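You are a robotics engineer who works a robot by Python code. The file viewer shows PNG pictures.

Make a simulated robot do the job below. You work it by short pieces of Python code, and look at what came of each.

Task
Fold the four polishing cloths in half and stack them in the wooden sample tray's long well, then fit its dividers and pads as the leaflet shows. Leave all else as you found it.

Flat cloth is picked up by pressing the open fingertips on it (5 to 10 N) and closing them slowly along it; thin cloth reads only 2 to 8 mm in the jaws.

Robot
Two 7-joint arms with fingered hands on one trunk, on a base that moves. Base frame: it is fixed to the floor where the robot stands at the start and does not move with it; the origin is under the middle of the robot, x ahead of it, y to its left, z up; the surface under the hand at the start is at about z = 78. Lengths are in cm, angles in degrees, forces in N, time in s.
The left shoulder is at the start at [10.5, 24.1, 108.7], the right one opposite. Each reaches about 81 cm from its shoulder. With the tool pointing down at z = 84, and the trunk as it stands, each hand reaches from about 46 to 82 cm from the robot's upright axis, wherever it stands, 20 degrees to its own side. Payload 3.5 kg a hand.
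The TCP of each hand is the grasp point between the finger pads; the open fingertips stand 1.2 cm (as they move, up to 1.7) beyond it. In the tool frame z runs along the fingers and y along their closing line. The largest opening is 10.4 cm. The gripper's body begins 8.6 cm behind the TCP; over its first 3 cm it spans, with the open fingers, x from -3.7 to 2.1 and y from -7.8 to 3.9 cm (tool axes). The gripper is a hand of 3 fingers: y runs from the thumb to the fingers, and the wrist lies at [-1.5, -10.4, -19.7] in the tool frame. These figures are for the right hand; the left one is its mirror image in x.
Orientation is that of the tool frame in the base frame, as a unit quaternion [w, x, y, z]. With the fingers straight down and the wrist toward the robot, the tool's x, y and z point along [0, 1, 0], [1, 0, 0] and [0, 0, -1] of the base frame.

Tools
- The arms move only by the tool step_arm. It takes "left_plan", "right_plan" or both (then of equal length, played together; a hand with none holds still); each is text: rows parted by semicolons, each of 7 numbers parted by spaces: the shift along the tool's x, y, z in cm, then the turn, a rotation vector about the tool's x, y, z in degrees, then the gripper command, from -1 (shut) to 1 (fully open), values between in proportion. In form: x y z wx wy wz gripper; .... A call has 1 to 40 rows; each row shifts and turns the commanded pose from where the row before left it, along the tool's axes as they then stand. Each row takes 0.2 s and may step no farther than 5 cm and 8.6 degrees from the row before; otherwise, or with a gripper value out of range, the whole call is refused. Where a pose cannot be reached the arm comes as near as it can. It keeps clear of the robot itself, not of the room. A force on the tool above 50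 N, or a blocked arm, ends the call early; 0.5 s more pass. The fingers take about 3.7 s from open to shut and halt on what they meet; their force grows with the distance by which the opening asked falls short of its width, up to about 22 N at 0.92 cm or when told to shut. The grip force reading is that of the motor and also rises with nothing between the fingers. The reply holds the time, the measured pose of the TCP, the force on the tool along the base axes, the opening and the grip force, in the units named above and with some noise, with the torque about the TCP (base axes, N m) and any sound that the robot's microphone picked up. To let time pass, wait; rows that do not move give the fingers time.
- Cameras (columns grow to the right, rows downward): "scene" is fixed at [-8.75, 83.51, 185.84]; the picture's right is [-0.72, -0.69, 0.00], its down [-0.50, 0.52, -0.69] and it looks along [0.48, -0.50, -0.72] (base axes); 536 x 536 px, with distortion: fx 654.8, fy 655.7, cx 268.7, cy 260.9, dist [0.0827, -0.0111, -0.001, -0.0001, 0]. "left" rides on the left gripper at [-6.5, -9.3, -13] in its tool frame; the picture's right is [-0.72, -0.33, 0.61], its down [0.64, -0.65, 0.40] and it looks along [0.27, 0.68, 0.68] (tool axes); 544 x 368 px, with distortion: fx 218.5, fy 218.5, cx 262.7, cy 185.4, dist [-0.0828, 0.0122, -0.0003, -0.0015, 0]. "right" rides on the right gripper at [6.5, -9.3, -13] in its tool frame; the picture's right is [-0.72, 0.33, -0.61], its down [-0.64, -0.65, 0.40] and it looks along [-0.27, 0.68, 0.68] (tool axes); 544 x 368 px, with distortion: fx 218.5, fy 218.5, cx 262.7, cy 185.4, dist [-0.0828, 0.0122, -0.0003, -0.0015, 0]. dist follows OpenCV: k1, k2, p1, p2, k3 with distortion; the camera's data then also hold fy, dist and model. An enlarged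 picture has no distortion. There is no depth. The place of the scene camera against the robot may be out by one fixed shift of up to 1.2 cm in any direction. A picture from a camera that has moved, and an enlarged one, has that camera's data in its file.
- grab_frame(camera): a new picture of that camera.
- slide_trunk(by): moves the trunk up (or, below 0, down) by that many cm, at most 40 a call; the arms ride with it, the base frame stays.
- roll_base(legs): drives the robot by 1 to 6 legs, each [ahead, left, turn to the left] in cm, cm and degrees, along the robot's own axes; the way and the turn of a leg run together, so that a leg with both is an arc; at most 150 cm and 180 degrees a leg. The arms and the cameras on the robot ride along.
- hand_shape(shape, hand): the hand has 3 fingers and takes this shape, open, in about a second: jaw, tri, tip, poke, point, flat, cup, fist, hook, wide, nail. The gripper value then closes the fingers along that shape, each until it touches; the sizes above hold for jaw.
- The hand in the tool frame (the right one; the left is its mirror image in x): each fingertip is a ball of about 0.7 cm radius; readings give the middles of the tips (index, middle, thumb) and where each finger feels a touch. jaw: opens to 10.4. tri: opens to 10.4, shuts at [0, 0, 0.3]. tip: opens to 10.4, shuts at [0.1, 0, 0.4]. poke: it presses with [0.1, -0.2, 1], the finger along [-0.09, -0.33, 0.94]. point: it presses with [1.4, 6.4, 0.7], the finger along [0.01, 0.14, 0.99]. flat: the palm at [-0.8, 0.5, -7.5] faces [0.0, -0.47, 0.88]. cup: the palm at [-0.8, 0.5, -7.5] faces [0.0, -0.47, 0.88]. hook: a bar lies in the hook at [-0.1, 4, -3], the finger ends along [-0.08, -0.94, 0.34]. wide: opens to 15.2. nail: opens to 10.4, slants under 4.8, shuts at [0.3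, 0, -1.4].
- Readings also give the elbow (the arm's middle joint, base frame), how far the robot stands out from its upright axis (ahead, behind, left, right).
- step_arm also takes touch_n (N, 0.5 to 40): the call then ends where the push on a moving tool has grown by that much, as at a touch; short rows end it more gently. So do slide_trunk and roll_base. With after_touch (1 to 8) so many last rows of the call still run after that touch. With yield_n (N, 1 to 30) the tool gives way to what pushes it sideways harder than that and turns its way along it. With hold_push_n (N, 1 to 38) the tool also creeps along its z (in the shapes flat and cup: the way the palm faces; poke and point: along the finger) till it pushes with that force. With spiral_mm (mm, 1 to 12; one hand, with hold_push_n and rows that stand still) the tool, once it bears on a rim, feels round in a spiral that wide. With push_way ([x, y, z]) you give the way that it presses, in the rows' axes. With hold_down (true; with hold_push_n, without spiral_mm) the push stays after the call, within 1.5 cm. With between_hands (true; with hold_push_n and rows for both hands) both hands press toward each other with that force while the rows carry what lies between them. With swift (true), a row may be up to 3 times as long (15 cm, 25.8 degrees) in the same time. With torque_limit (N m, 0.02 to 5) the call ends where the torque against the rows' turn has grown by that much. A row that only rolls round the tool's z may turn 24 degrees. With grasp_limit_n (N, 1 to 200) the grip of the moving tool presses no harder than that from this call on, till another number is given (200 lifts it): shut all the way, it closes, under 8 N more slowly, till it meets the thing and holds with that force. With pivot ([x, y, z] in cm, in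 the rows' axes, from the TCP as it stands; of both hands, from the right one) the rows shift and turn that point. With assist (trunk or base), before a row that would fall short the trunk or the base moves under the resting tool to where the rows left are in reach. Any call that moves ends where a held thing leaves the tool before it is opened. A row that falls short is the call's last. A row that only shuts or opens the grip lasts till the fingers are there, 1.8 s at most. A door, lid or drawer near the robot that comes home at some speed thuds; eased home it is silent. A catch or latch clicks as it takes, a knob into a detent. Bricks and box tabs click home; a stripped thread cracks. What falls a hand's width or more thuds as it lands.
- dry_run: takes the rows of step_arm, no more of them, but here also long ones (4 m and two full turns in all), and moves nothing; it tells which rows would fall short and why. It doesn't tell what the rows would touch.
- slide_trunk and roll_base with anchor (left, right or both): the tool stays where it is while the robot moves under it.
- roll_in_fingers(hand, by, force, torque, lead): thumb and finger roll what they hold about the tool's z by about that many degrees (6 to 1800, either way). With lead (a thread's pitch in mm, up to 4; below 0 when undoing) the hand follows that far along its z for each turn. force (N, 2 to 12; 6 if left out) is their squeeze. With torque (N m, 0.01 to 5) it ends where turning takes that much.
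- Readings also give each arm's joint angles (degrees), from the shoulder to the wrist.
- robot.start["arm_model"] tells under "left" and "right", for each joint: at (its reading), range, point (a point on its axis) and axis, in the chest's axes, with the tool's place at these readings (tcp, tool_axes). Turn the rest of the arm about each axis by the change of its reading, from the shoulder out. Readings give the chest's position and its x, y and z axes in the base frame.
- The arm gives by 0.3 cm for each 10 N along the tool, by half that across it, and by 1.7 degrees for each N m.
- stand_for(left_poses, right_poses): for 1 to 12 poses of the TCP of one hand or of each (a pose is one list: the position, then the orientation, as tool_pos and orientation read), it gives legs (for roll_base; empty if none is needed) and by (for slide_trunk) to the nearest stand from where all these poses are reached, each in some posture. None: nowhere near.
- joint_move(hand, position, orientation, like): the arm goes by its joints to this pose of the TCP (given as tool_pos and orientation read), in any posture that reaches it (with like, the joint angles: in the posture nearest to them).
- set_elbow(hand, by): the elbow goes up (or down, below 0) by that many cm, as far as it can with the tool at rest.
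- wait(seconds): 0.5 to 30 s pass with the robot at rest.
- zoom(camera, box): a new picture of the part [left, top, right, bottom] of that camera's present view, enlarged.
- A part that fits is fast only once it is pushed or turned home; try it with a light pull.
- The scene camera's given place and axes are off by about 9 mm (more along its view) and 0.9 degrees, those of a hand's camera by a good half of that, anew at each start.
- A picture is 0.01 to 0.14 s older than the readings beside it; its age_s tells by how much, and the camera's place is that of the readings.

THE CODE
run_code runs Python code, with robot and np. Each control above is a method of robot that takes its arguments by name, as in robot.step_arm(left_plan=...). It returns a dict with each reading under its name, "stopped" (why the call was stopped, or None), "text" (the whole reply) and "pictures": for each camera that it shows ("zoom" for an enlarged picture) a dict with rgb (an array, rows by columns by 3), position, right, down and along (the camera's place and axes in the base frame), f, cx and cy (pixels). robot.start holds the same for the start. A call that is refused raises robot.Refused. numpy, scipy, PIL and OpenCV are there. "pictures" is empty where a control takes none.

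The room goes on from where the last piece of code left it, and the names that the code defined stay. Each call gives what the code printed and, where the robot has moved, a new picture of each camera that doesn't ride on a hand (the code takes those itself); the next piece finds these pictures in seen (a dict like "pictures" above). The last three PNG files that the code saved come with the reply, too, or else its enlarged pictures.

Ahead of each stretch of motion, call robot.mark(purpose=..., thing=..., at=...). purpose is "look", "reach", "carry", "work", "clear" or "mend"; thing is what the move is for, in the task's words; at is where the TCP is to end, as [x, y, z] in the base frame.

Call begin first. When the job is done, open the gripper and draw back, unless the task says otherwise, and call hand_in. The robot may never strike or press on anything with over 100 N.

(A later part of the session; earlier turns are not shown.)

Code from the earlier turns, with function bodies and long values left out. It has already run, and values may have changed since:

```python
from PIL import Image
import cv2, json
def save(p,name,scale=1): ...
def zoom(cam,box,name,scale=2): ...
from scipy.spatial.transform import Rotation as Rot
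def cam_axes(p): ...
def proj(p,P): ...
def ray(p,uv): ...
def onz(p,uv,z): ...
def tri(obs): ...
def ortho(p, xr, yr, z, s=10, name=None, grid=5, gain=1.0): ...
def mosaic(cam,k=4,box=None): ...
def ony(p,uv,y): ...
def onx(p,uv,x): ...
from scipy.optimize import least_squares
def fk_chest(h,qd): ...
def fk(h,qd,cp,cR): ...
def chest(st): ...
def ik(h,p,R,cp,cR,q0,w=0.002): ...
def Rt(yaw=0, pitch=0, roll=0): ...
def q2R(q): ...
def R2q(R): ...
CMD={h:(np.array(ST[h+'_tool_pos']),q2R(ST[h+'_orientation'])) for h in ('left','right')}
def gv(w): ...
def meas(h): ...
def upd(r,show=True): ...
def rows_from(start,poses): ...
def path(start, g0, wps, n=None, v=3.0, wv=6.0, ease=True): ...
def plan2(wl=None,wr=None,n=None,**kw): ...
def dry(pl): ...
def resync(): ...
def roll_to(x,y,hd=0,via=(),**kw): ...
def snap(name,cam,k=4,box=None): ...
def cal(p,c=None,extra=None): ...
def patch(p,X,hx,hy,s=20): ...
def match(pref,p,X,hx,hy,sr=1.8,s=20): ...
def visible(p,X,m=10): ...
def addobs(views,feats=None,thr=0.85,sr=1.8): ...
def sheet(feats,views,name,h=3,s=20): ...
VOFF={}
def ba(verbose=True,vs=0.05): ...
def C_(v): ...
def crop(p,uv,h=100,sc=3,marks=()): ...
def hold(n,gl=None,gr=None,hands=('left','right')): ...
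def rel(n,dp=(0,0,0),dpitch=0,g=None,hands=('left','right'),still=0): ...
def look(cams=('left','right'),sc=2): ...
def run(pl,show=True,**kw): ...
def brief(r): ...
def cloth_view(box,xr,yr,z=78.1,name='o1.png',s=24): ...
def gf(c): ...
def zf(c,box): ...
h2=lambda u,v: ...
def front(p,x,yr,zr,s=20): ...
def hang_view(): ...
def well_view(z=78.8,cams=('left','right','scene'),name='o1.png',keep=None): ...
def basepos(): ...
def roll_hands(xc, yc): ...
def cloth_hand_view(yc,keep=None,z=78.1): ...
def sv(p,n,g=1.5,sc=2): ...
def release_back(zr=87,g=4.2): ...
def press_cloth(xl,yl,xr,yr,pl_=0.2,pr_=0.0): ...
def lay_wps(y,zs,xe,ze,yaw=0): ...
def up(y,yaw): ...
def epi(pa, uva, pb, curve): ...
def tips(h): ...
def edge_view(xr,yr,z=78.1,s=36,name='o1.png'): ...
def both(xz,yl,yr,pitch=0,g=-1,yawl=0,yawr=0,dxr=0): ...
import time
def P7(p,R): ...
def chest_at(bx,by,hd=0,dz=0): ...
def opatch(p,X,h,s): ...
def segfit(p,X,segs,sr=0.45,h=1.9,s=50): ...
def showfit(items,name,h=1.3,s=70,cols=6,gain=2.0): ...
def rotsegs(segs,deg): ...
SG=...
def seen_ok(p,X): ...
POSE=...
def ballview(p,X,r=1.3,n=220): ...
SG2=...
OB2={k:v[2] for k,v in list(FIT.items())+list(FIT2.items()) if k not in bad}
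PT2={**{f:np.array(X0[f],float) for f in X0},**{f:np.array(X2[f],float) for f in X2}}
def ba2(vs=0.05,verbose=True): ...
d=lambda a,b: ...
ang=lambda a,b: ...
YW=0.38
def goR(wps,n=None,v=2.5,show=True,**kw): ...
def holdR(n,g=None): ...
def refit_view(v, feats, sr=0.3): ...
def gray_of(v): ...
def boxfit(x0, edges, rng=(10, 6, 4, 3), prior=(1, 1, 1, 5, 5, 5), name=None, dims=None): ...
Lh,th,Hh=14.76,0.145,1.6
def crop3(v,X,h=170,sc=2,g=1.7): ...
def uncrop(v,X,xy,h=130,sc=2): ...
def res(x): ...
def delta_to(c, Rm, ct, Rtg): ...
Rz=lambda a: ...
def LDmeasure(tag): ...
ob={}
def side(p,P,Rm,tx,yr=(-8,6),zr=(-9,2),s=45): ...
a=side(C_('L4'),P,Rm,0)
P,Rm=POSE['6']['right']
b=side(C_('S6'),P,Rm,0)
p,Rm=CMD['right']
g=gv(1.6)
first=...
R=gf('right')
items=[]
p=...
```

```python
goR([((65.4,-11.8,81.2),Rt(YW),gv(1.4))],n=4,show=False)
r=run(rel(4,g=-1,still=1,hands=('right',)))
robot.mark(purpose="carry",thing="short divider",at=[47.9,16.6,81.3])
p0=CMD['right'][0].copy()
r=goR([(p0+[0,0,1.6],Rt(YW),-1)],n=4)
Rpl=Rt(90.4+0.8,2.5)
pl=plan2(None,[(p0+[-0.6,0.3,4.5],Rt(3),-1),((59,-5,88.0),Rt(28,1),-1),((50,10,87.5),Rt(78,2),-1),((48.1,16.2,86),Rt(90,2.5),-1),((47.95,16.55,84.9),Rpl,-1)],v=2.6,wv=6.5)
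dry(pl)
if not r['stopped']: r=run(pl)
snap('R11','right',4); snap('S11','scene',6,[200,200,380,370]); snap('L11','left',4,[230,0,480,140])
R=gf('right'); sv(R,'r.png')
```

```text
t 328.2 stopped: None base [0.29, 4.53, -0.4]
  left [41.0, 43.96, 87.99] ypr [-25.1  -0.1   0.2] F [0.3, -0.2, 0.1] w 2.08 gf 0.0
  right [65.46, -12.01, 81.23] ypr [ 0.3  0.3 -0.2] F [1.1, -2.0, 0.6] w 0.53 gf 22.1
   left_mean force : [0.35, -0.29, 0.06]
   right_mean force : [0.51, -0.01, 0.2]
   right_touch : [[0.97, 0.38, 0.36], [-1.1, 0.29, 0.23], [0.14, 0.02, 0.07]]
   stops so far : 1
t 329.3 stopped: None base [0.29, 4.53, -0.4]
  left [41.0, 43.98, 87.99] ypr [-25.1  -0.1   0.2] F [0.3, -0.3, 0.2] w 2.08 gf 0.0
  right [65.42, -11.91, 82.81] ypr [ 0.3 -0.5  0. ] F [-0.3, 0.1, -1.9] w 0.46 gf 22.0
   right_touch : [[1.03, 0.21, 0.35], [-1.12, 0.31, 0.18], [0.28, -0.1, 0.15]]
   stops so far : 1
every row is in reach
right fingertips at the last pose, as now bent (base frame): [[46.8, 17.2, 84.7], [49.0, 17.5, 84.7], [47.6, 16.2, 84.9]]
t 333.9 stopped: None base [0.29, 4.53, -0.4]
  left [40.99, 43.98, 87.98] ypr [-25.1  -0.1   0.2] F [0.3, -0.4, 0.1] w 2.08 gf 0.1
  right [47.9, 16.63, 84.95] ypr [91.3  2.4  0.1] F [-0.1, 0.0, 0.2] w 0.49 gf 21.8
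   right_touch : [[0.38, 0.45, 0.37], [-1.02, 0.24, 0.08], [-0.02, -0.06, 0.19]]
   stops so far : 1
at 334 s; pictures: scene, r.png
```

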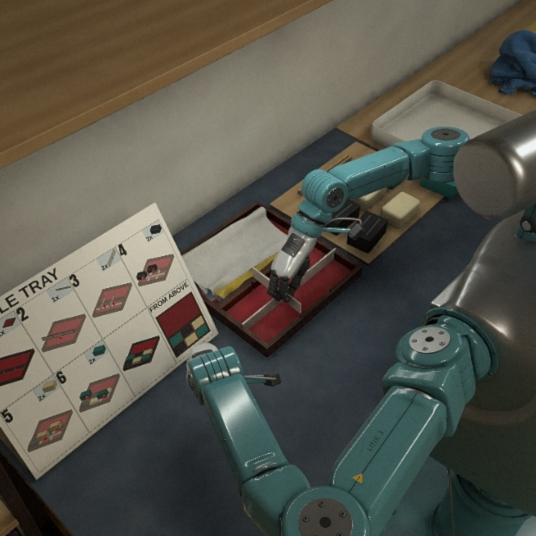

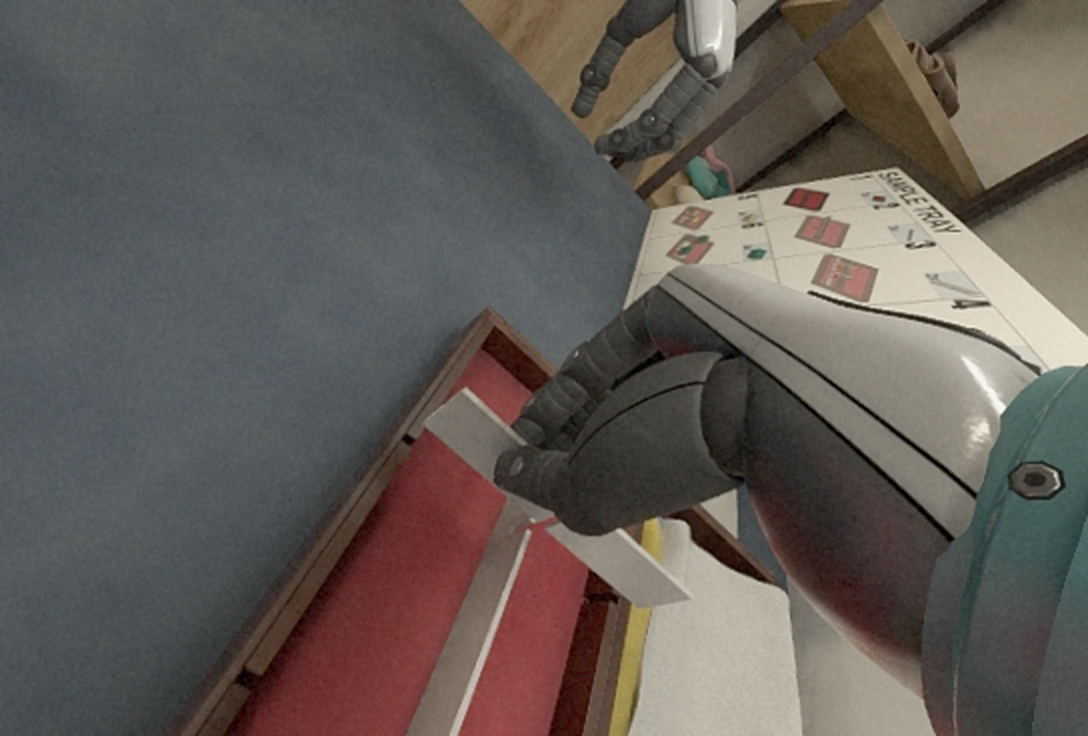

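```python
it=refit_view('R11',['nL','nR'],0.3)+refit_view('S11',['nR','sL','sR'],0.12)+refit_view('L11',['sL','nL'],0.25)
An=(44.3,16.8,83.6);Af=(58.2,16.8,83.6)
Image.fromarray(np.vstack([np.hstack([crop3('R11',An,130),crop3('R11',Af,130)]),np.hstack([crop3('S11',An,65,4),crop3('S11',Af,65,4)])])).save('a.png')
Image.fromarray(np.hstack([crop3('L11',An,87,3),crop3('L11',Af,87,3)])).save('b.png')
showfit(it,'c.png')
```

```text
R11 off [ 0.    0.24 -0.03 -0.04  0.26  0.31] res px {'nL': [0.4, 0.5], 'nR': [-0.2, -0.3]}
S11 off [-0.    0.01  0.    0.    0.   -0.02] res px {'nR': [-0.2, -0.1], 'sL': [-0.0, 0.2], 'sR': [0.3, -0.1]}
L11 off [ 0.02  0.    0.02  0.01 -0.05 -0.05] res px {'sL': [0.0, 0.0], 'nL': [-0.1, -0.1]}
at 334 s; pictures: a.png, b.png, c.png
```

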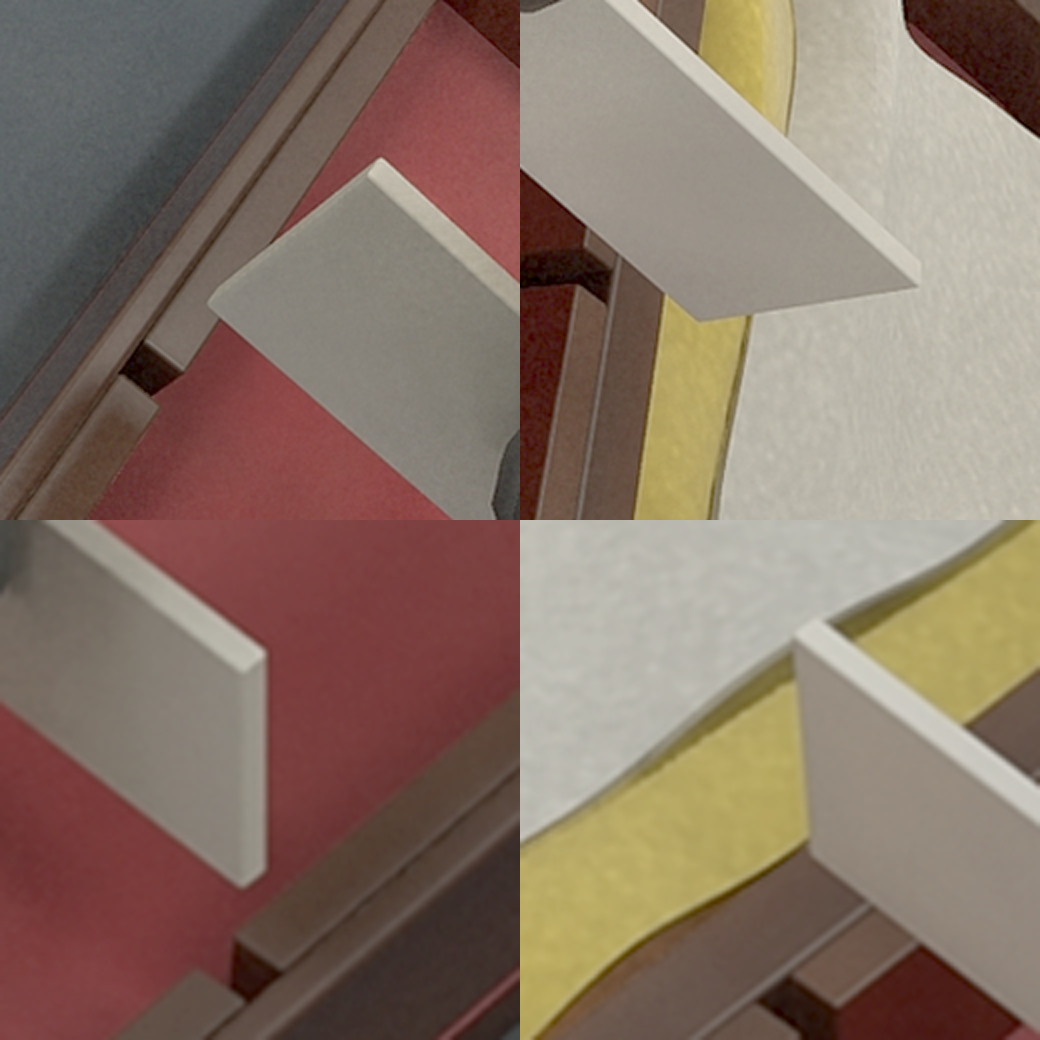

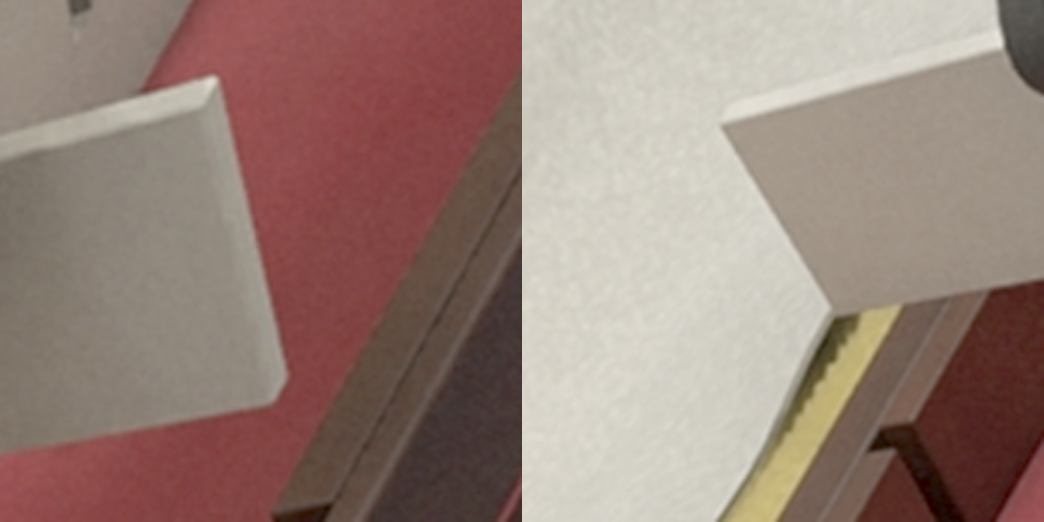

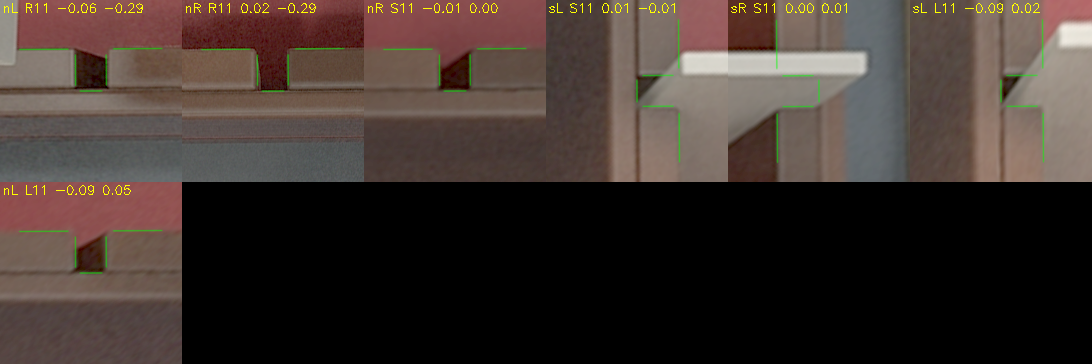

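```python
items=[]
for v,fs in (('R11',['nL','nR','fL']),('R7',['nL','fL']),('R9',['nL','fL']),('S11',['nR','nL','fL']),('L11',['nL','fL'])):
    VOFF.pop(v,None); p=C_(v)
    for f in fs:
        if not seen_ok(p,PT2[f]): continue
        X,sc=segfit(p,PT2[f],SG[f],sr=0.55 if v=='R11' else 0.25); OB2[(f,v)]=proj(p,X); items.append(('%s %s %.2f %.2f'%(f,v,*(X-PT2[f])[:2]),p,X,SG[f]))
showfit(items,'c.png')
ba2()
```

```text
left [-0.35 -0.38 -0.    0.16  0.15  0.43] +- [0.08 0.06 0.08 0.07 0.08 0.06]
right [-0.04 -0.07  0.03  0.22 -0.48 -0.25] +- [0.07 0.06 0.08 0.09 0.07 0.06]
scene [ 0.35  0.36  1.51  0.07  0.36 -0.16] +- [0.21 0.21 0.2  0.08 0.08 0.07]
sL [51.24 26.83 80.88] +- [0.05 0.04 0.11] 3
sR [51.49 -2.92 80.89] +- [0.05 0.03 0.11] 9
fL [58.39 16.81 80.88] +- [0.05 0.03 0.11] 13
fR [58.47  7.21 80.88] +- [0.05 0.03 0.11] 12
nL [44.26 16.69 80.88] +- [0.04 0.03 0.11] 8
nR [44.35  7.07 80.88] +- [0.04 0.03 0.11] 7
dL [71.6  -9.14 81.68] +- [0.06 0.04 0.11] 5
dR [ 71.83 -38.65  81.68] +- [0.07 0.07 0.11] 6
dnL [ 71.68 -19.08  81.68] +- [0.06 0.04 0.11] 5
dnR [ 71.75 -28.68  81.68] +- [0.07 0.05 0.11] 5
aL [65.59 -8.18 81.68] +- [0.05 0.03 0.11] 5
aR [ 65.69 -22.08  81.69] +- [0.06 0.04 0.11] 6
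bL [ 65.73 -25.79  81.68] +- [0.06 0.05 0.11] 6
bR [ 65.83 -39.69  81.69] +- [0.07 0.07 0.11] 4
dt [0.02 0.08 0.13] rms px 0.19932638119861842 []
{'L0': [-0.0, -0.01, -0.01, 0.03, 0.03, 0.05], 'L1': [0.01, -0.01, -0.01, 0.02, 0.03, 0.02], 'L11': [-0.01, 0.01, 0.03, -0.01, -0.02, -0.05], 'L2': [-0.01, 0.0, -0.02, -0.0, 0.03, 0.06], 'L4': [0.01, -0.01, -0.02, 0.01, 0.0, 0.04], 'L5': [-0.02, 0.03, 0.01, -0.02, -0.01, -0.0], 'L6': [-0.01, -0.03, 0.06, -0.0, -0.02, -0.09], 'R0': [-0.03, -0.04, -0.0, -0.2, 0.04, 0.0], 'R1': [-0.01, -0.04, -0.06, -0.1, 0.08, -0.03], 'R11': [0.04, 0.1, -0.0, -0.0, 0.12, 0.02], 'R2': [-0.1, -0.07, 0.02, 0.04, -0.05, -0.08], 'R4': [0.0, -0.05, -0.02, 0.02, -0.05, -0.04], 'R5': [-0.03, 0.03, 0.01, 0.04, -0.04, -0.07], 'R6': [0.02, 0.01, 0.05, 0.03, 0.02, 0.02], 'R7': [0.02, 0.01, -0.02, -0.04, 0.02, 0.05], 'R9': [0.02, -0.01, -0.02, -0.03, 0.01, 0.01]}
at 334 s; pictures: c.png
```

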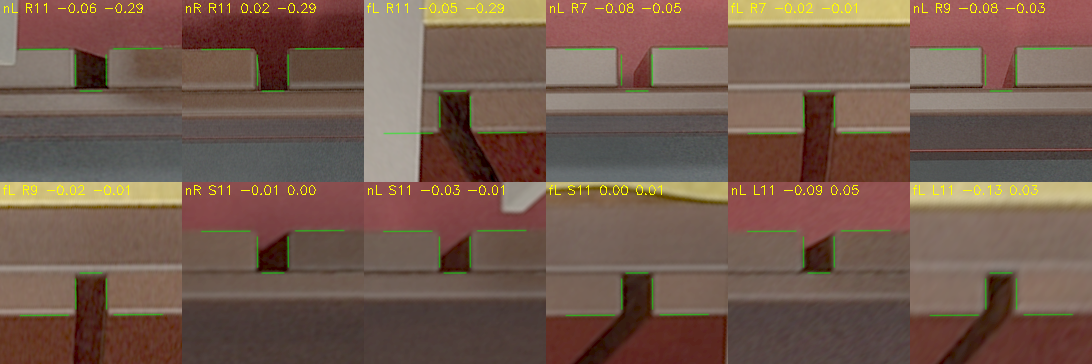

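```python
Ls=6.95;Hh=1.5
def SDedges(tag,views='RSL'):
    E=[]
    if 'R' in views:
        v='R'+tag
        E+=[(v,(-th,a,Hh),(-th,b,Hh)) for a,b in((5.0,6.7),(-6.7,-4.5))]+[(v,(th,a,Hh),(th,b,Hh)) for a,b in((5.0,6.7),(-6.7,-4.5))]+[(v,(-th,a,-Hh),(-th,b,-Hh)) for a,b in((3.2,6.7),(-6.7,-1.5))]+[(v,(-th,-Ls,-1.3),(-th,-Ls,1.3)),(v,(th,Ls,-1.0),(th,Ls,1.3))]
    for c in 'SL':
        if c in views:
            v=c+tag
            E+=[(v,(-th,a,Hh),(-th,b,Hh)) for a,b in((5.2,6.7),(-6.7,-4.5))]+[(v,(th,a,Hh),(th,b,Hh)) for a,b in((5.2,6.7),(-6.7,-4.5))]+[(v,(th,a,-Hh),(th,b,-Hh)) for a,b in((4.0,6.7),(-6.7,-2.5))]+[(v,(th,-Ls,-1.3),(th,-Ls,1.3)),(v,(-th,Ls,-1.3),(-th,Ls,1.3))]
    return E
o=[('R11',(-1,1,1),uncrop('R11',An,(369,171))),('R11',(-1,1,-1),uncrop('R11',An,(210,306))),('R11',(-1,-1,1),uncrop('R11',Af,(399,286))),('R11',(-1,-1,-1),uncrop('R11',Af,(179,322))),
   ('S11',(1,1,1),uncrop('S11',An,(245,152),65,4)),('S11',(1,1,-1),uncrop('S11',An,(243,369),65,4)),('S11',(1,-1,1),uncrop('S11',Af,(274,116),65,4)),('S11',(1,-1,-1),uncrop('S11',Af,(292,335),65,4))]
def res(x):
    Rm=Rot.from_rotvec(x[3:],degrees=True).as_matrix()@Rz(90.4)
    return np.concatenate([proj(C_(v),x[:3]+Rm@(np.array(sg)*[th,Ls,Hh]))-uv for v,sg,uv in o])
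s=least_squares(res,[51.3,16.8,83.8,0,0,0]); print(s.x,s.fun.round(1))
cD,RD_=boxfit((s.x[:3],Rot.from_rotvec(s.x[3:],degrees=True).as_matrix()@Rz(90.4)),SDedges('11'),rng=(8,5,3,2.5),name='f')
def SDreport(c,Rm,side):
    print(c,'rot vs target (x,y,z)',Rot.from_matrix(Rm@Rz(90.45).T).as_rotvec(degrees=True))
    for sg,f in((1,'n'+side),(-1,'f'+side)): print(f,'bottom-slot',c+Rm@[0,sg*Ls,-Hh]-PT2[f])
SDreport(cD,RD_,'L')
VOFF.pop('S10',None); refit_view('S10',['nL','nR','fL','fR'],0.15)
NOT={}
for f,X in(('L',(51.3,16.65,81.68)),('R',(51.35,7.05,81.68))):
    NOT[f]=segfit(C_('S10'),X,SG2['dnL'],sr=0.25)[0]; print('notch',f,NOT[f],'slots mid',(PT2['n'+f]+PT2['f'+f])/2)
```

```text
[51.24 16.71 83.97 -3.49  0.01 -2.78] [ 0.4  0.7 -2.8 -1.   1.1 -0.2 -1.4 -0.5 -1.9 -0.9 -1.3 -0.3 -0.2 -1.3  0.  -0.3]
n 170 median px 0.27 sd [0.   0.   0.   0.08 0.03 0.02]
[51.28 16.7  83.94] rot vs target (x,y,z) [-3.24 -0.25 -2.68]
nL bottom-slot [0.07 0.19 1.53]
fL bottom-slot [-0.17 -0.47  1.6 ]
S10 off [-0.01  0.    0.    0.   -0.   -0.  ] res px {'nL': [0.1, 0.4], 'nR': [0.0, -0.2], 'fL': [0.1, -0.2], 'fR': [-0.1, -0.0]}
notch L [51.27 16.64 81.68] slots mid [51.33 16.75 80.88]
notch R [51.35  7.04 81.68] slots mid [51.41  7.14 80.88]
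at 334 s; pictures: fR11.png, fS11.png, fL11.png
```

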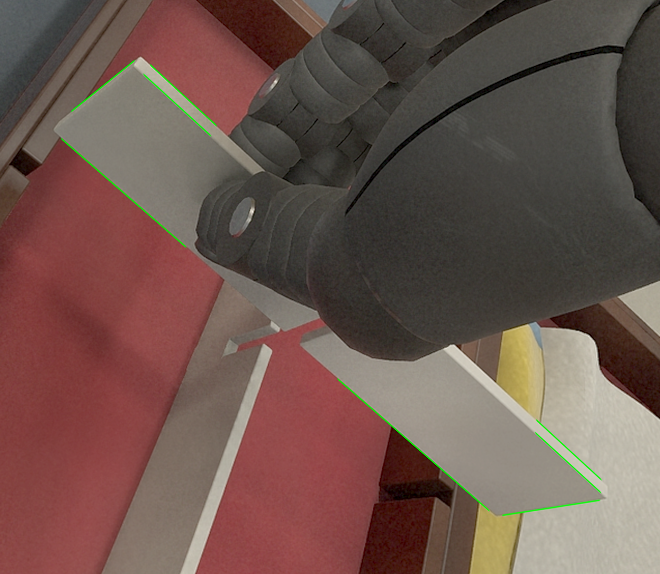

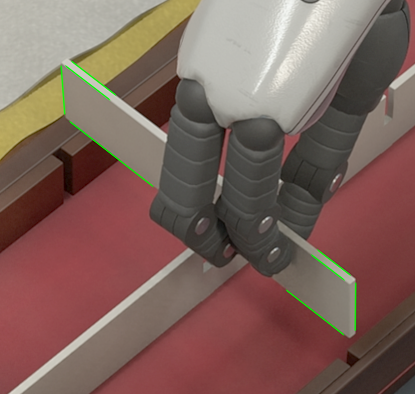

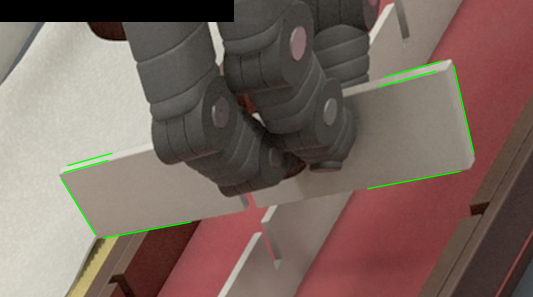

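```python
relD=(meas('right')[1].T@(cD-meas('right')[0]),meas('right')[1].T@RD_)
pn,Rn=delta_to(cD,RD_,np.array([51.29,16.72,83.5]),Rz(90.45))
# aim from the commanded pose, so that the standing error of the arm stays the same
r=goR([(pn,Rn,-1)],n=4)
def SDmeasure(tag,side,ref):
    snap('R'+tag,'right',4,[60,130,400,368]); snap('S'+tag,'scene',6,[215,230,350,350]); snap('L'+tag,'left',4,[230,0,480,140])
    fs=['nL','nR','fL'] if side=='L' else ['nR','fR']
    refit_view('R'+tag,fs,0.3); refit_view('S'+tag,['sL','nR' if side=='L' else 'nL'],0.12); refit_view('L'+tag,['sL','n'+side],0.2)
    p,Rh=meas('right')
    c,Rm=boxfit((p+Rh@relD[0],Rh@relD[1]),SDedges(tag),rng=(7,5,3,2.5),name='f'); SDreport(c,Rm,side)
    print('notch bottom',c+Rm@[0,0,-Hh]-NOT[side])
    yy=PT2['n'+side][1]
    Image.fromarray(np.vstack([np.hstack([crop3('R'+tag,(44.4,yy,81.5),87,3),crop3('R'+tag,(51.3,yy,81.7),87,3)]),np.hstack([crop3('R'+tag,(58.2,yy,81.5),87,3),crop3('L'+tag,(51.3,yy,81.7),87,3)])])).save('a.png')
    return c,Rm
cD,RD_=SDmeasure('12','L','11')
```

```text
t 335.0 stopped: None base [0.29, 4.53, -0.4]
  left [40.99, 44.0, 87.98] ypr [-25.1  -0.1   0.2] F [0.2, -0.2, 0.0] w 2.08 gf 0.1
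  right [47.83, 16.56, 84.54] ypr [93.8  5.5  0.4] F [0.4, 0.0, 0.3] w 0.49 gf 21.9
   right_touch : [[0.77, 0.29, 0.3], [-1.06, 0.39, 0.16], [0.17, 0.02, 0.15]]
   stops so far : 1
R12 off [0.04 0.07 0.07 0.02 0.3  0.06] res px {'nL': [1.5, 0.1], 'nR': [-0.2, -0.0], 'fL': [-0.1, -0.1]}
S12 off [-0.    0.    0.   -0.    0.   -0.01] res px {'sL': [-0.1, 0.1], 'nR': [0.1, -0.1]}
L12 off [-0.    0.    0.03  0.04 -0.01 -0.03] res px {'sL': [-0.1, 0.1], 'nL': [0.1, -0.1]}
n 108 median px 0.47 sd [0.01 0.   0.   0.14 0.04 0.03]
[51.09 16.85 83.5 ] rot vs target (x,y,z) [-1.02  1.67  1.61]
nL bottom-slot [-0.16 -0.12  1.33]
fL bottom-slot [-0.4   0.26  0.92]
notch bottom [-0.23  0.18  0.32]
at 335 s; pictures: scene, fS12.png, fL12.png, a.png
```

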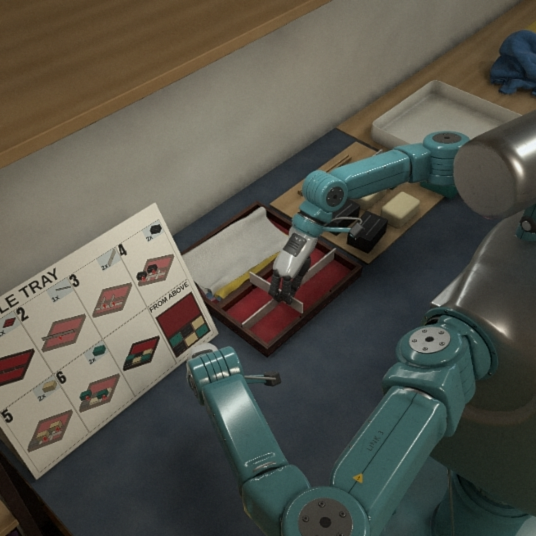

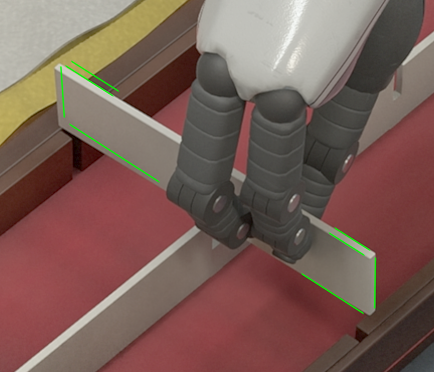

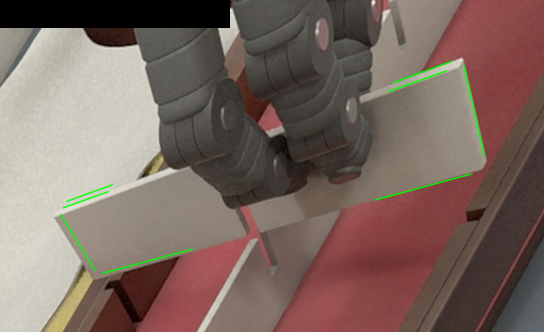

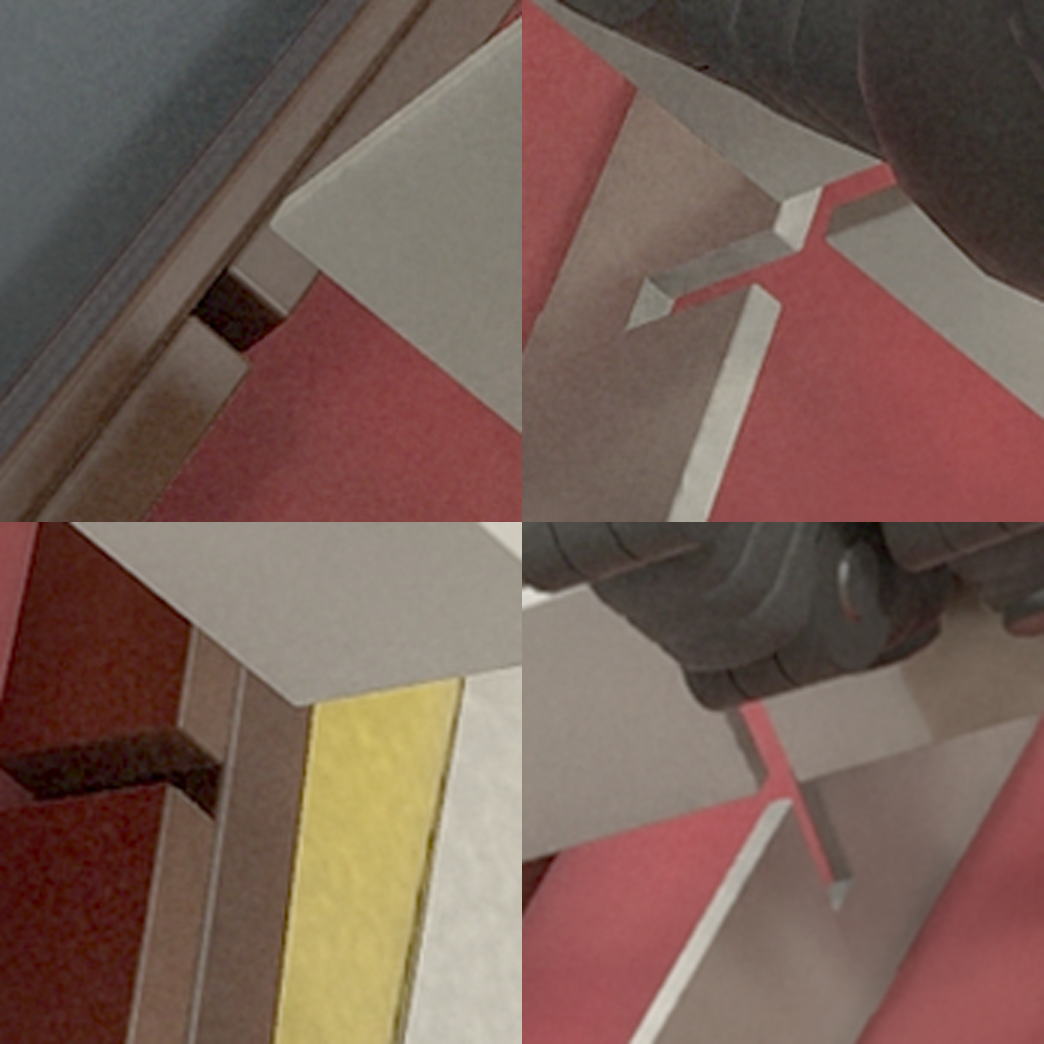

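```python
p,Rh=meas('right'); c0=p+Rh@relD[0]; R0=Rh@relD[1]
R1=Rz(3.5)@R0; c1=c0+np.array([0,0.2,0])
cD,RD_=boxfit((c1,R1),SDedges('12'),rng=(12,8,5,3,2.5),name='f'); SDreport(cD,RD_,'L'); print('notch bottom',cD+RD_@[0,0,-Hh]-NOT['L'])
ims=[]
for i in range(4):
    z=zf('right',[290,270,358,316]); ims.append(z['rgb']); time.sleep(0.5)
print([np.round(cv2.phaseCorrelate(ims[0].mean(-1).astype(np.float32)[100:300,200:500],im.mean(-1).astype(np.float32)[100:300,200:500])[0],1) for im in ims])
Image.fromarray(np.vstack([np.hstack(ims[:2]),np.hstack(ims[2:])]).astype(np.uint8)).save('a.png')
```

```text
n 171 median px 0.29 sd [0.   0.   0.   0.1  0.03 0.02]
[51.1  16.99 83.5 ] rot vs target (x,y,z) [-1.26  1.65  3.02]
nL bottom-slot [-0.14 -0.15  1.33]
fL bottom-slot [-0.39  0.57  0.92]
notch bottom [-0.21  0.32  0.32]
[array([-0., -0.]), array([ 0., -0.]), array([0., 0.]), array([ 0., -0.])]
at 335 s; pictures: fS12.png, fL12.png, a.png
```

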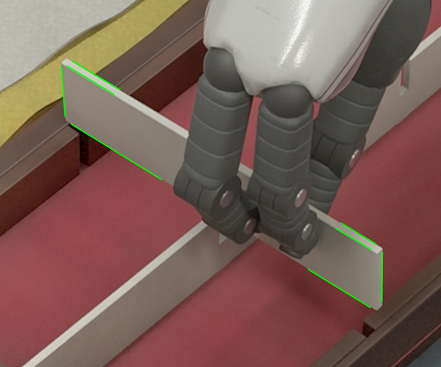

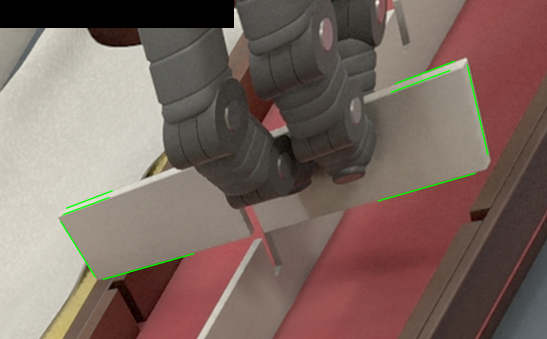

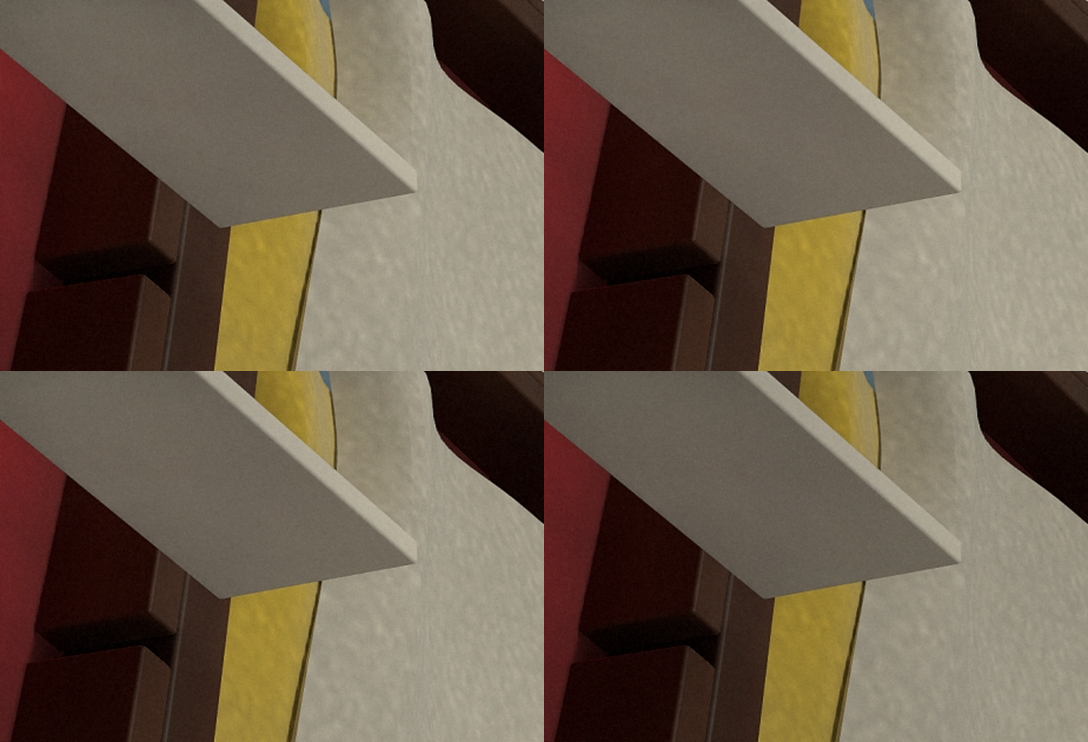

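```python
relD=(meas('right')[1].T@(cD-meas('right')[0]),meas('right')[1].T@RD_)
pn,Rn=delta_to(cD,RD_,np.array([51.29,16.72,83.45]),Rz(90.45))
pl=plan2(None,[(pn,Rn,-1)],n=4); pl['right']+=[pl['right'][-1]]*2
r=run(pl,grasp_limit_n=9)
print(r['right_fingertips'])
def SDmeasure(tag,side,starts=(0,2.5,-2.5)):
    snap('R'+tag,'right',4,[60,130,400,368]); snap('S'+tag,'scene',6,[215,230,350,350]); snap('L'+tag,'left',4,[230,0,480,140])
    return SDfit(tag,side,starts)
import io,contextlib
def SDfit(tag,side,starts):
    fs=['nL','nR','fL'] if side=='L' else ['nR','fR']
    refit_view('R'+tag,fs,0.35); refit_view('S'+tag,['sL','nR' if side=='L' else 'nL'],0.12); refit_view('L'+tag,['sL','n'+side],0.2)
    p,Rh=meas('right'); best=None
    for a in starts:
        c0=p+Rz(a)@Rh@relD[0]; buf=io.StringIO()
        with contextlib.redirect_stdout(buf): c,Rm=boxfit((c0,Rz(a)@Rh@relD[1]),SDedges(tag),rng=(12,8,5,3,2.5))
        n=int(buf.getvalue().split()[1])
        if best is None or n>best[0]: best=(n,c,Rm)
    c,Rm=boxfit(best[1:],SDedges(tag),rng=(3,2.5),name='f'); SDreport(c,Rm,side)
    print('notch bottom',c+Rm@[0,0,-Hh]-NOT[side])
    yy=PT2['n'+side][1]
    Image.fromarray(np.vstack([np.hstack([crop3('R'+tag,(44.4,yy,81.5),87,3),crop3('R'+tag,(51.3,yy,81.7),87,3)]),np.hstack([crop3('R'+tag,(58.2,yy,81.5),87,3),crop3('L'+tag,(51.3,yy,81.7),87,3)])])).save('a.png')
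    return c,Rm
cD,RD_=SDmeasure('13','L')
```

```text
t 336.4 stopped: None base [0.29, 4.53, -0.4]
  left [40.99, 43.99, 87.99] ypr [-25.1  -0.1   0.2] F [0.3, -0.4, 0.0] w 2.08 gf 0.1
  right [47.98, 16.46, 84.5] ypr [91.   7.  -1.4] F [-0.1, 0.2, 0.1] w 0.59 gf 9.0
   left_mean force : [0.23, -0.24, 0.02]
   right_mean force : [0.03, 0.34, 0.11]
   right_touch : [[0.6, 0.18, 0.33], [-0.95, 0.37, 0.2], [-0.02, -0.03, 0.19]]
   stops so far : 1
[[0.51, 0.7, 0.31], [-0.95, 0.85, 0.23], [-0.04, -0.59, 0.2]]
R13 off [ 0.07  0.08  0.    0.04  0.14 -0.02] res px {'nL': [0.7, 0.6], 'nR': [-0.2, -0.1], 'fL': [-0.0, -0.4]}
S13 off [-0.    0.    0.   -0.   -0.   -0.02] res px {'sL': [-0.0, 0.1], 'nR': [0.0, -0.1]}
L13 off [ 0.   -0.    0.03  0.04 -0.   -0.04] res px {'sL': [-0.1, 0.1], 'nL': [0.0, -0.1]}
n 171 median px 0.25 sd [0.   0.   0.   0.08 0.03 0.02]
[51.27 16.81 83.41] rot vs target (x,y,z) [1.4  1.06 2.11]
nL bottom-slot [ 0.04 -0.15  1.16]
fL bottom-slot [-0.2   0.35  0.91]
notch bottom [-0.02  0.21  0.23]
at 336 s; pictures: scene, fR13.png, fS13.png, a.png
```

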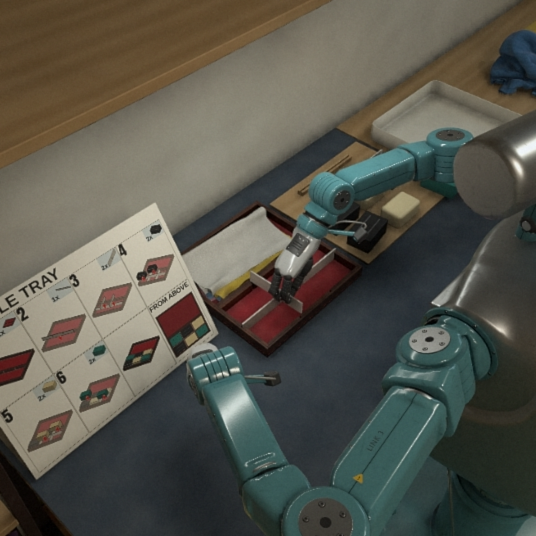

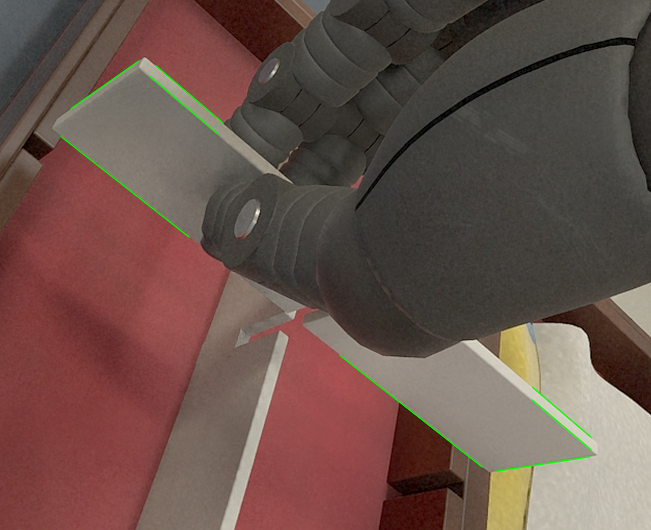

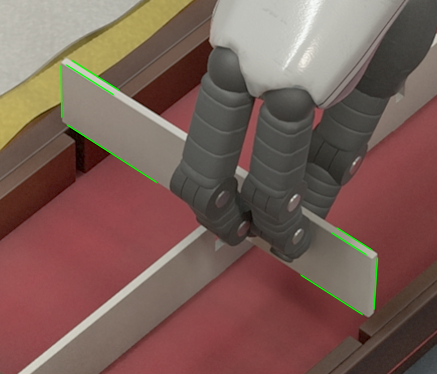

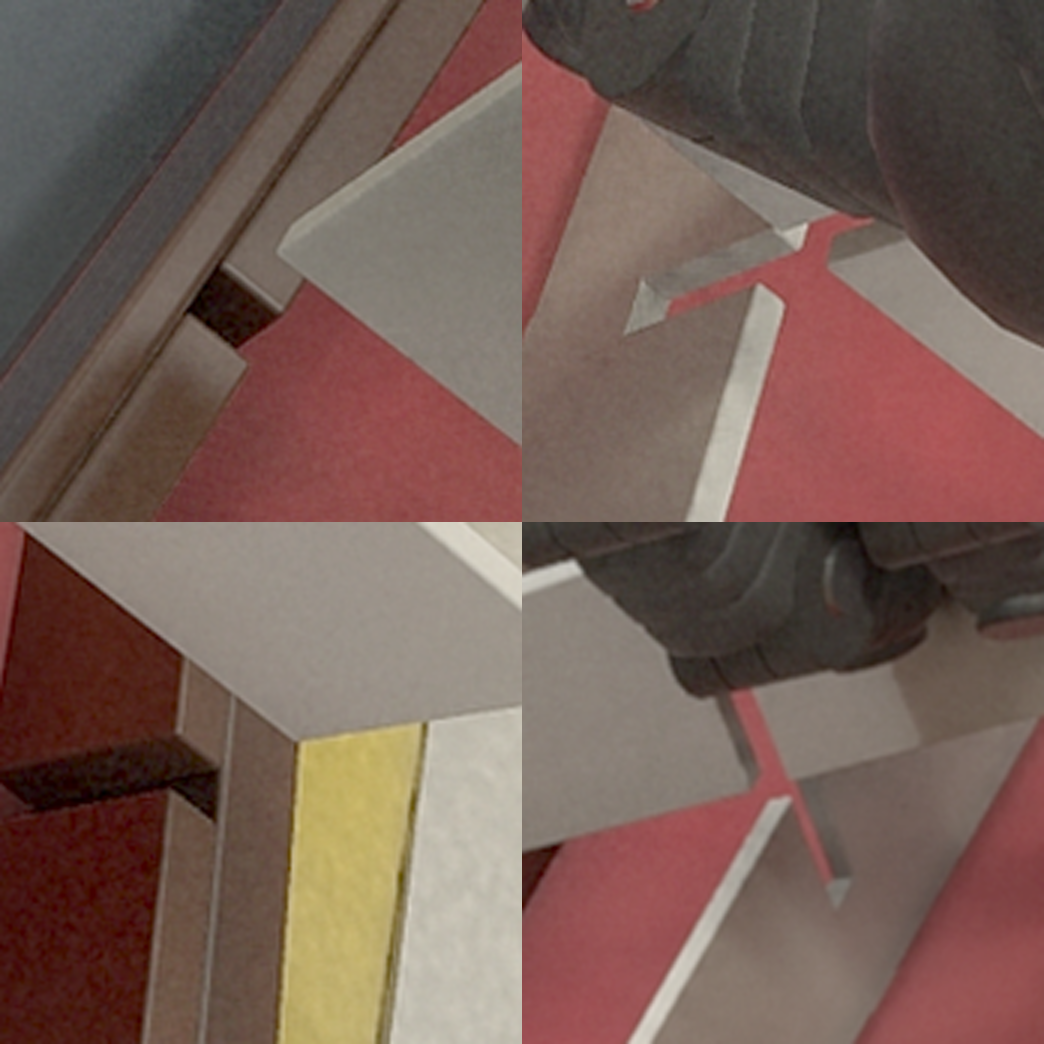

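```python
robot.mark(purpose="work",thing="fit the short divider into its slots",at=[48.0,16.4,81.3])
relD=(meas('right')[1].T@(cD-meas('right')[0]),meas('right')[1].T@RD_)
pn,Rn=delta_to(cD,RD_,np.array([51.29,16.73,83.4]),Rz(90.45))
pl=plan2(None,[(pn,Rn,-1)],n=3); pl['right']+=[(pn+[0,0,-d],Rn,-1) for d in (0,0.25,0.5,0.7)]
r=run(pl,touch_n=3)
print(r['right_fingertips'])
cD,RD_=SDmeasure('14','L',starts=(0,1.5,-1.5))
```

```text
t 338.1 stopped: None base [0.29, 4.53, -0.4]
  left [40.99, 43.99, 87.98] ypr [-25.1  -0.1   0.2] F [0.1, -0.2, 0.1] w 2.08 gf 0.0
  right [48.02, 16.52, 83.83] ypr [89.6  5.7 -2.5] F [0.2, 0.2, 0.1] w 0.56 gf 8.8
   right_touch : [[0.62, 0.2, 0.32], [-1.02, 0.33, 0.19], [0.03, 0.02, 0.26]]
   stops so far : 1
[[0.51, 0.7, 0.31], [-0.95, 0.85, 0.23], [-0.04, -0.59, 0.2]]
R14 off [0.07 0.06 0.09 0.04 0.07 0.04] res px {'nL': [0.3, -0.2], 'nR': [0.0, 0.1], 'fL': [-0.2, 0.0]}
S14 off [-0.    0.    0.   -0.    0.   -0.01] res px {'sL': [-0.1, 0.1], 'nR': [0.1, -0.1]}
L14 off [ 0.01 -0.    0.02  0.02 -0.02 -0.02] res px {'sL': [-0.0, 0.0], 'nL': [-0.0, -0.0]}
n 171 median px 0.24 sd [0.   0.   0.   0.08 0.02 0.02]
[51.33 16.76 82.81] rot vs target (x,y,z) [ 0.75 -0.2   0.24]
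nL bottom-slot [0.13 0.01 0.41]
fL bottom-slot [-0.1   0.06  0.46]
notch bottom [ 0.07  0.14 -0.37]
at 338 s; pictures: scene, fL14.png, fS14.png, a.png
```

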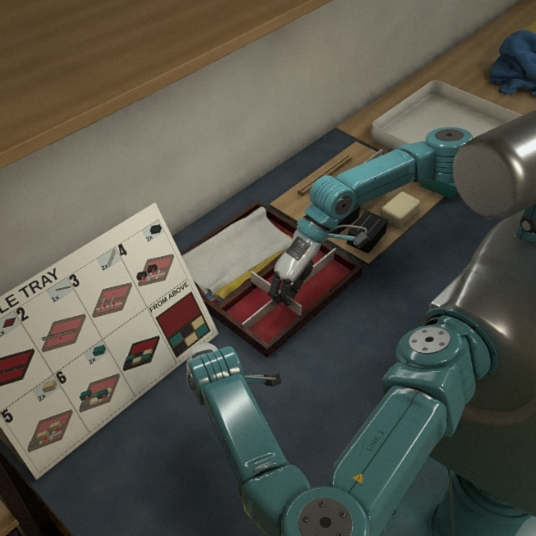

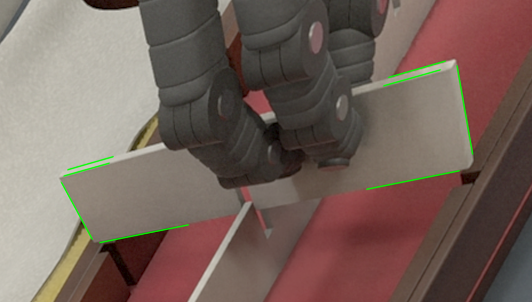

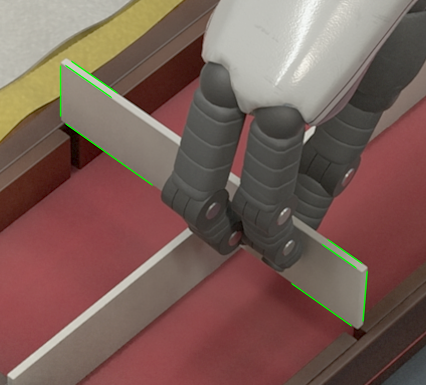

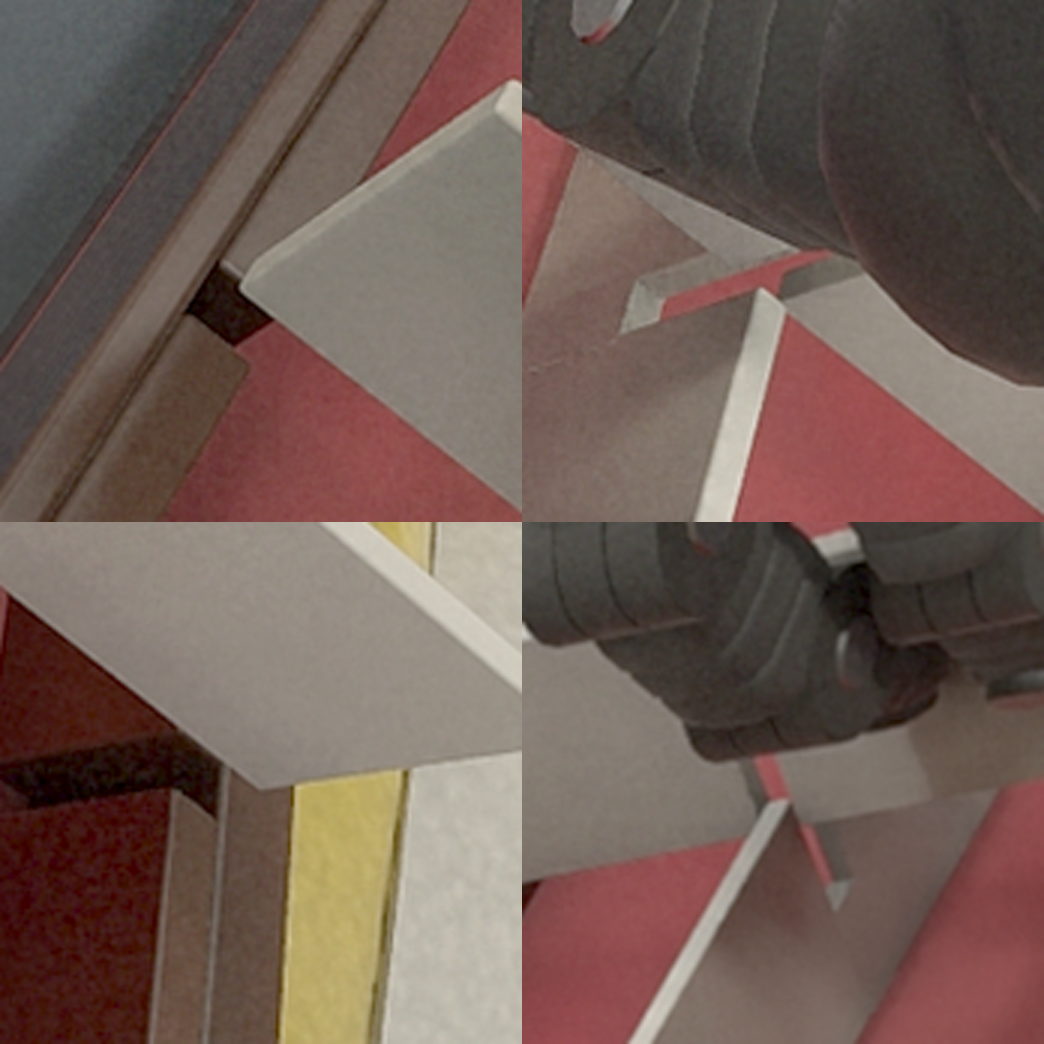

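```python
p,Rm=CMD['right']
pl={'right':[(p+[-0.02,dy,-d],Rm,-1) for dy,d in ((-0.04,0.15),(-0.04,0.45),(-0.05,0.7),(-0.14,0.9),(-0.16,1.15),(-0.16,1.45),(-0.1,1.8),(-0.05,2.15),(-0.04,2.45),(-0.04,2.7),(-0.04,2.9),(-0.04,3.1))]}
r=run(pl,touch_n=4)
print(r['right_ft_torque'],p[2]-r['right_tool_pos'][2])
R=gf('right'); sv(R,'r.png')
Image.fromarray(np.hstack([np.clip(255*(zf('left',[290,20,426,112])['rgb']/255.)**(1/1.6),0,255).astype(np.uint8),np.clip(255*(zf('right',[200,190,336,282])['rgb']/255.)**(1/1.6),0,255).astype(np.uint8)])).save('a.png')
```

```text
t 341.0 stopped: stopped in row 12 (right hand): the force on the tool changed by as much as was asked; the commanded pose now lies on the row's line, as far along as the tool got base [0.29, 4.53, -0.4]
  left [40.98, 43.98, 87.98] ypr [-25.1  -0.1   0.2] F [0.0, -0.3, 0.0] w 2.08 gf 0.0
  right [47.94, 16.47, 81.18] ypr [89.6  5.9 -2.5] F [0.2, 0.1, 1.9] w 0.73 gf 9.0
   right_touch : [[0.63, 0.19, 0.35], [-0.98, 0.3, 0.18], [0.1, -0.05, 0.16]]
   stops so far : 1
   stopped in row 12 (right hand) : the force on the tool changed by as much as was asked; the commanded pose now lies on the row's line, as far along as the tool got
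[-0.04, 0.02, -0.03] 2.6499999999999915
at 341 s; pictures: scene, r.png, a.png
```

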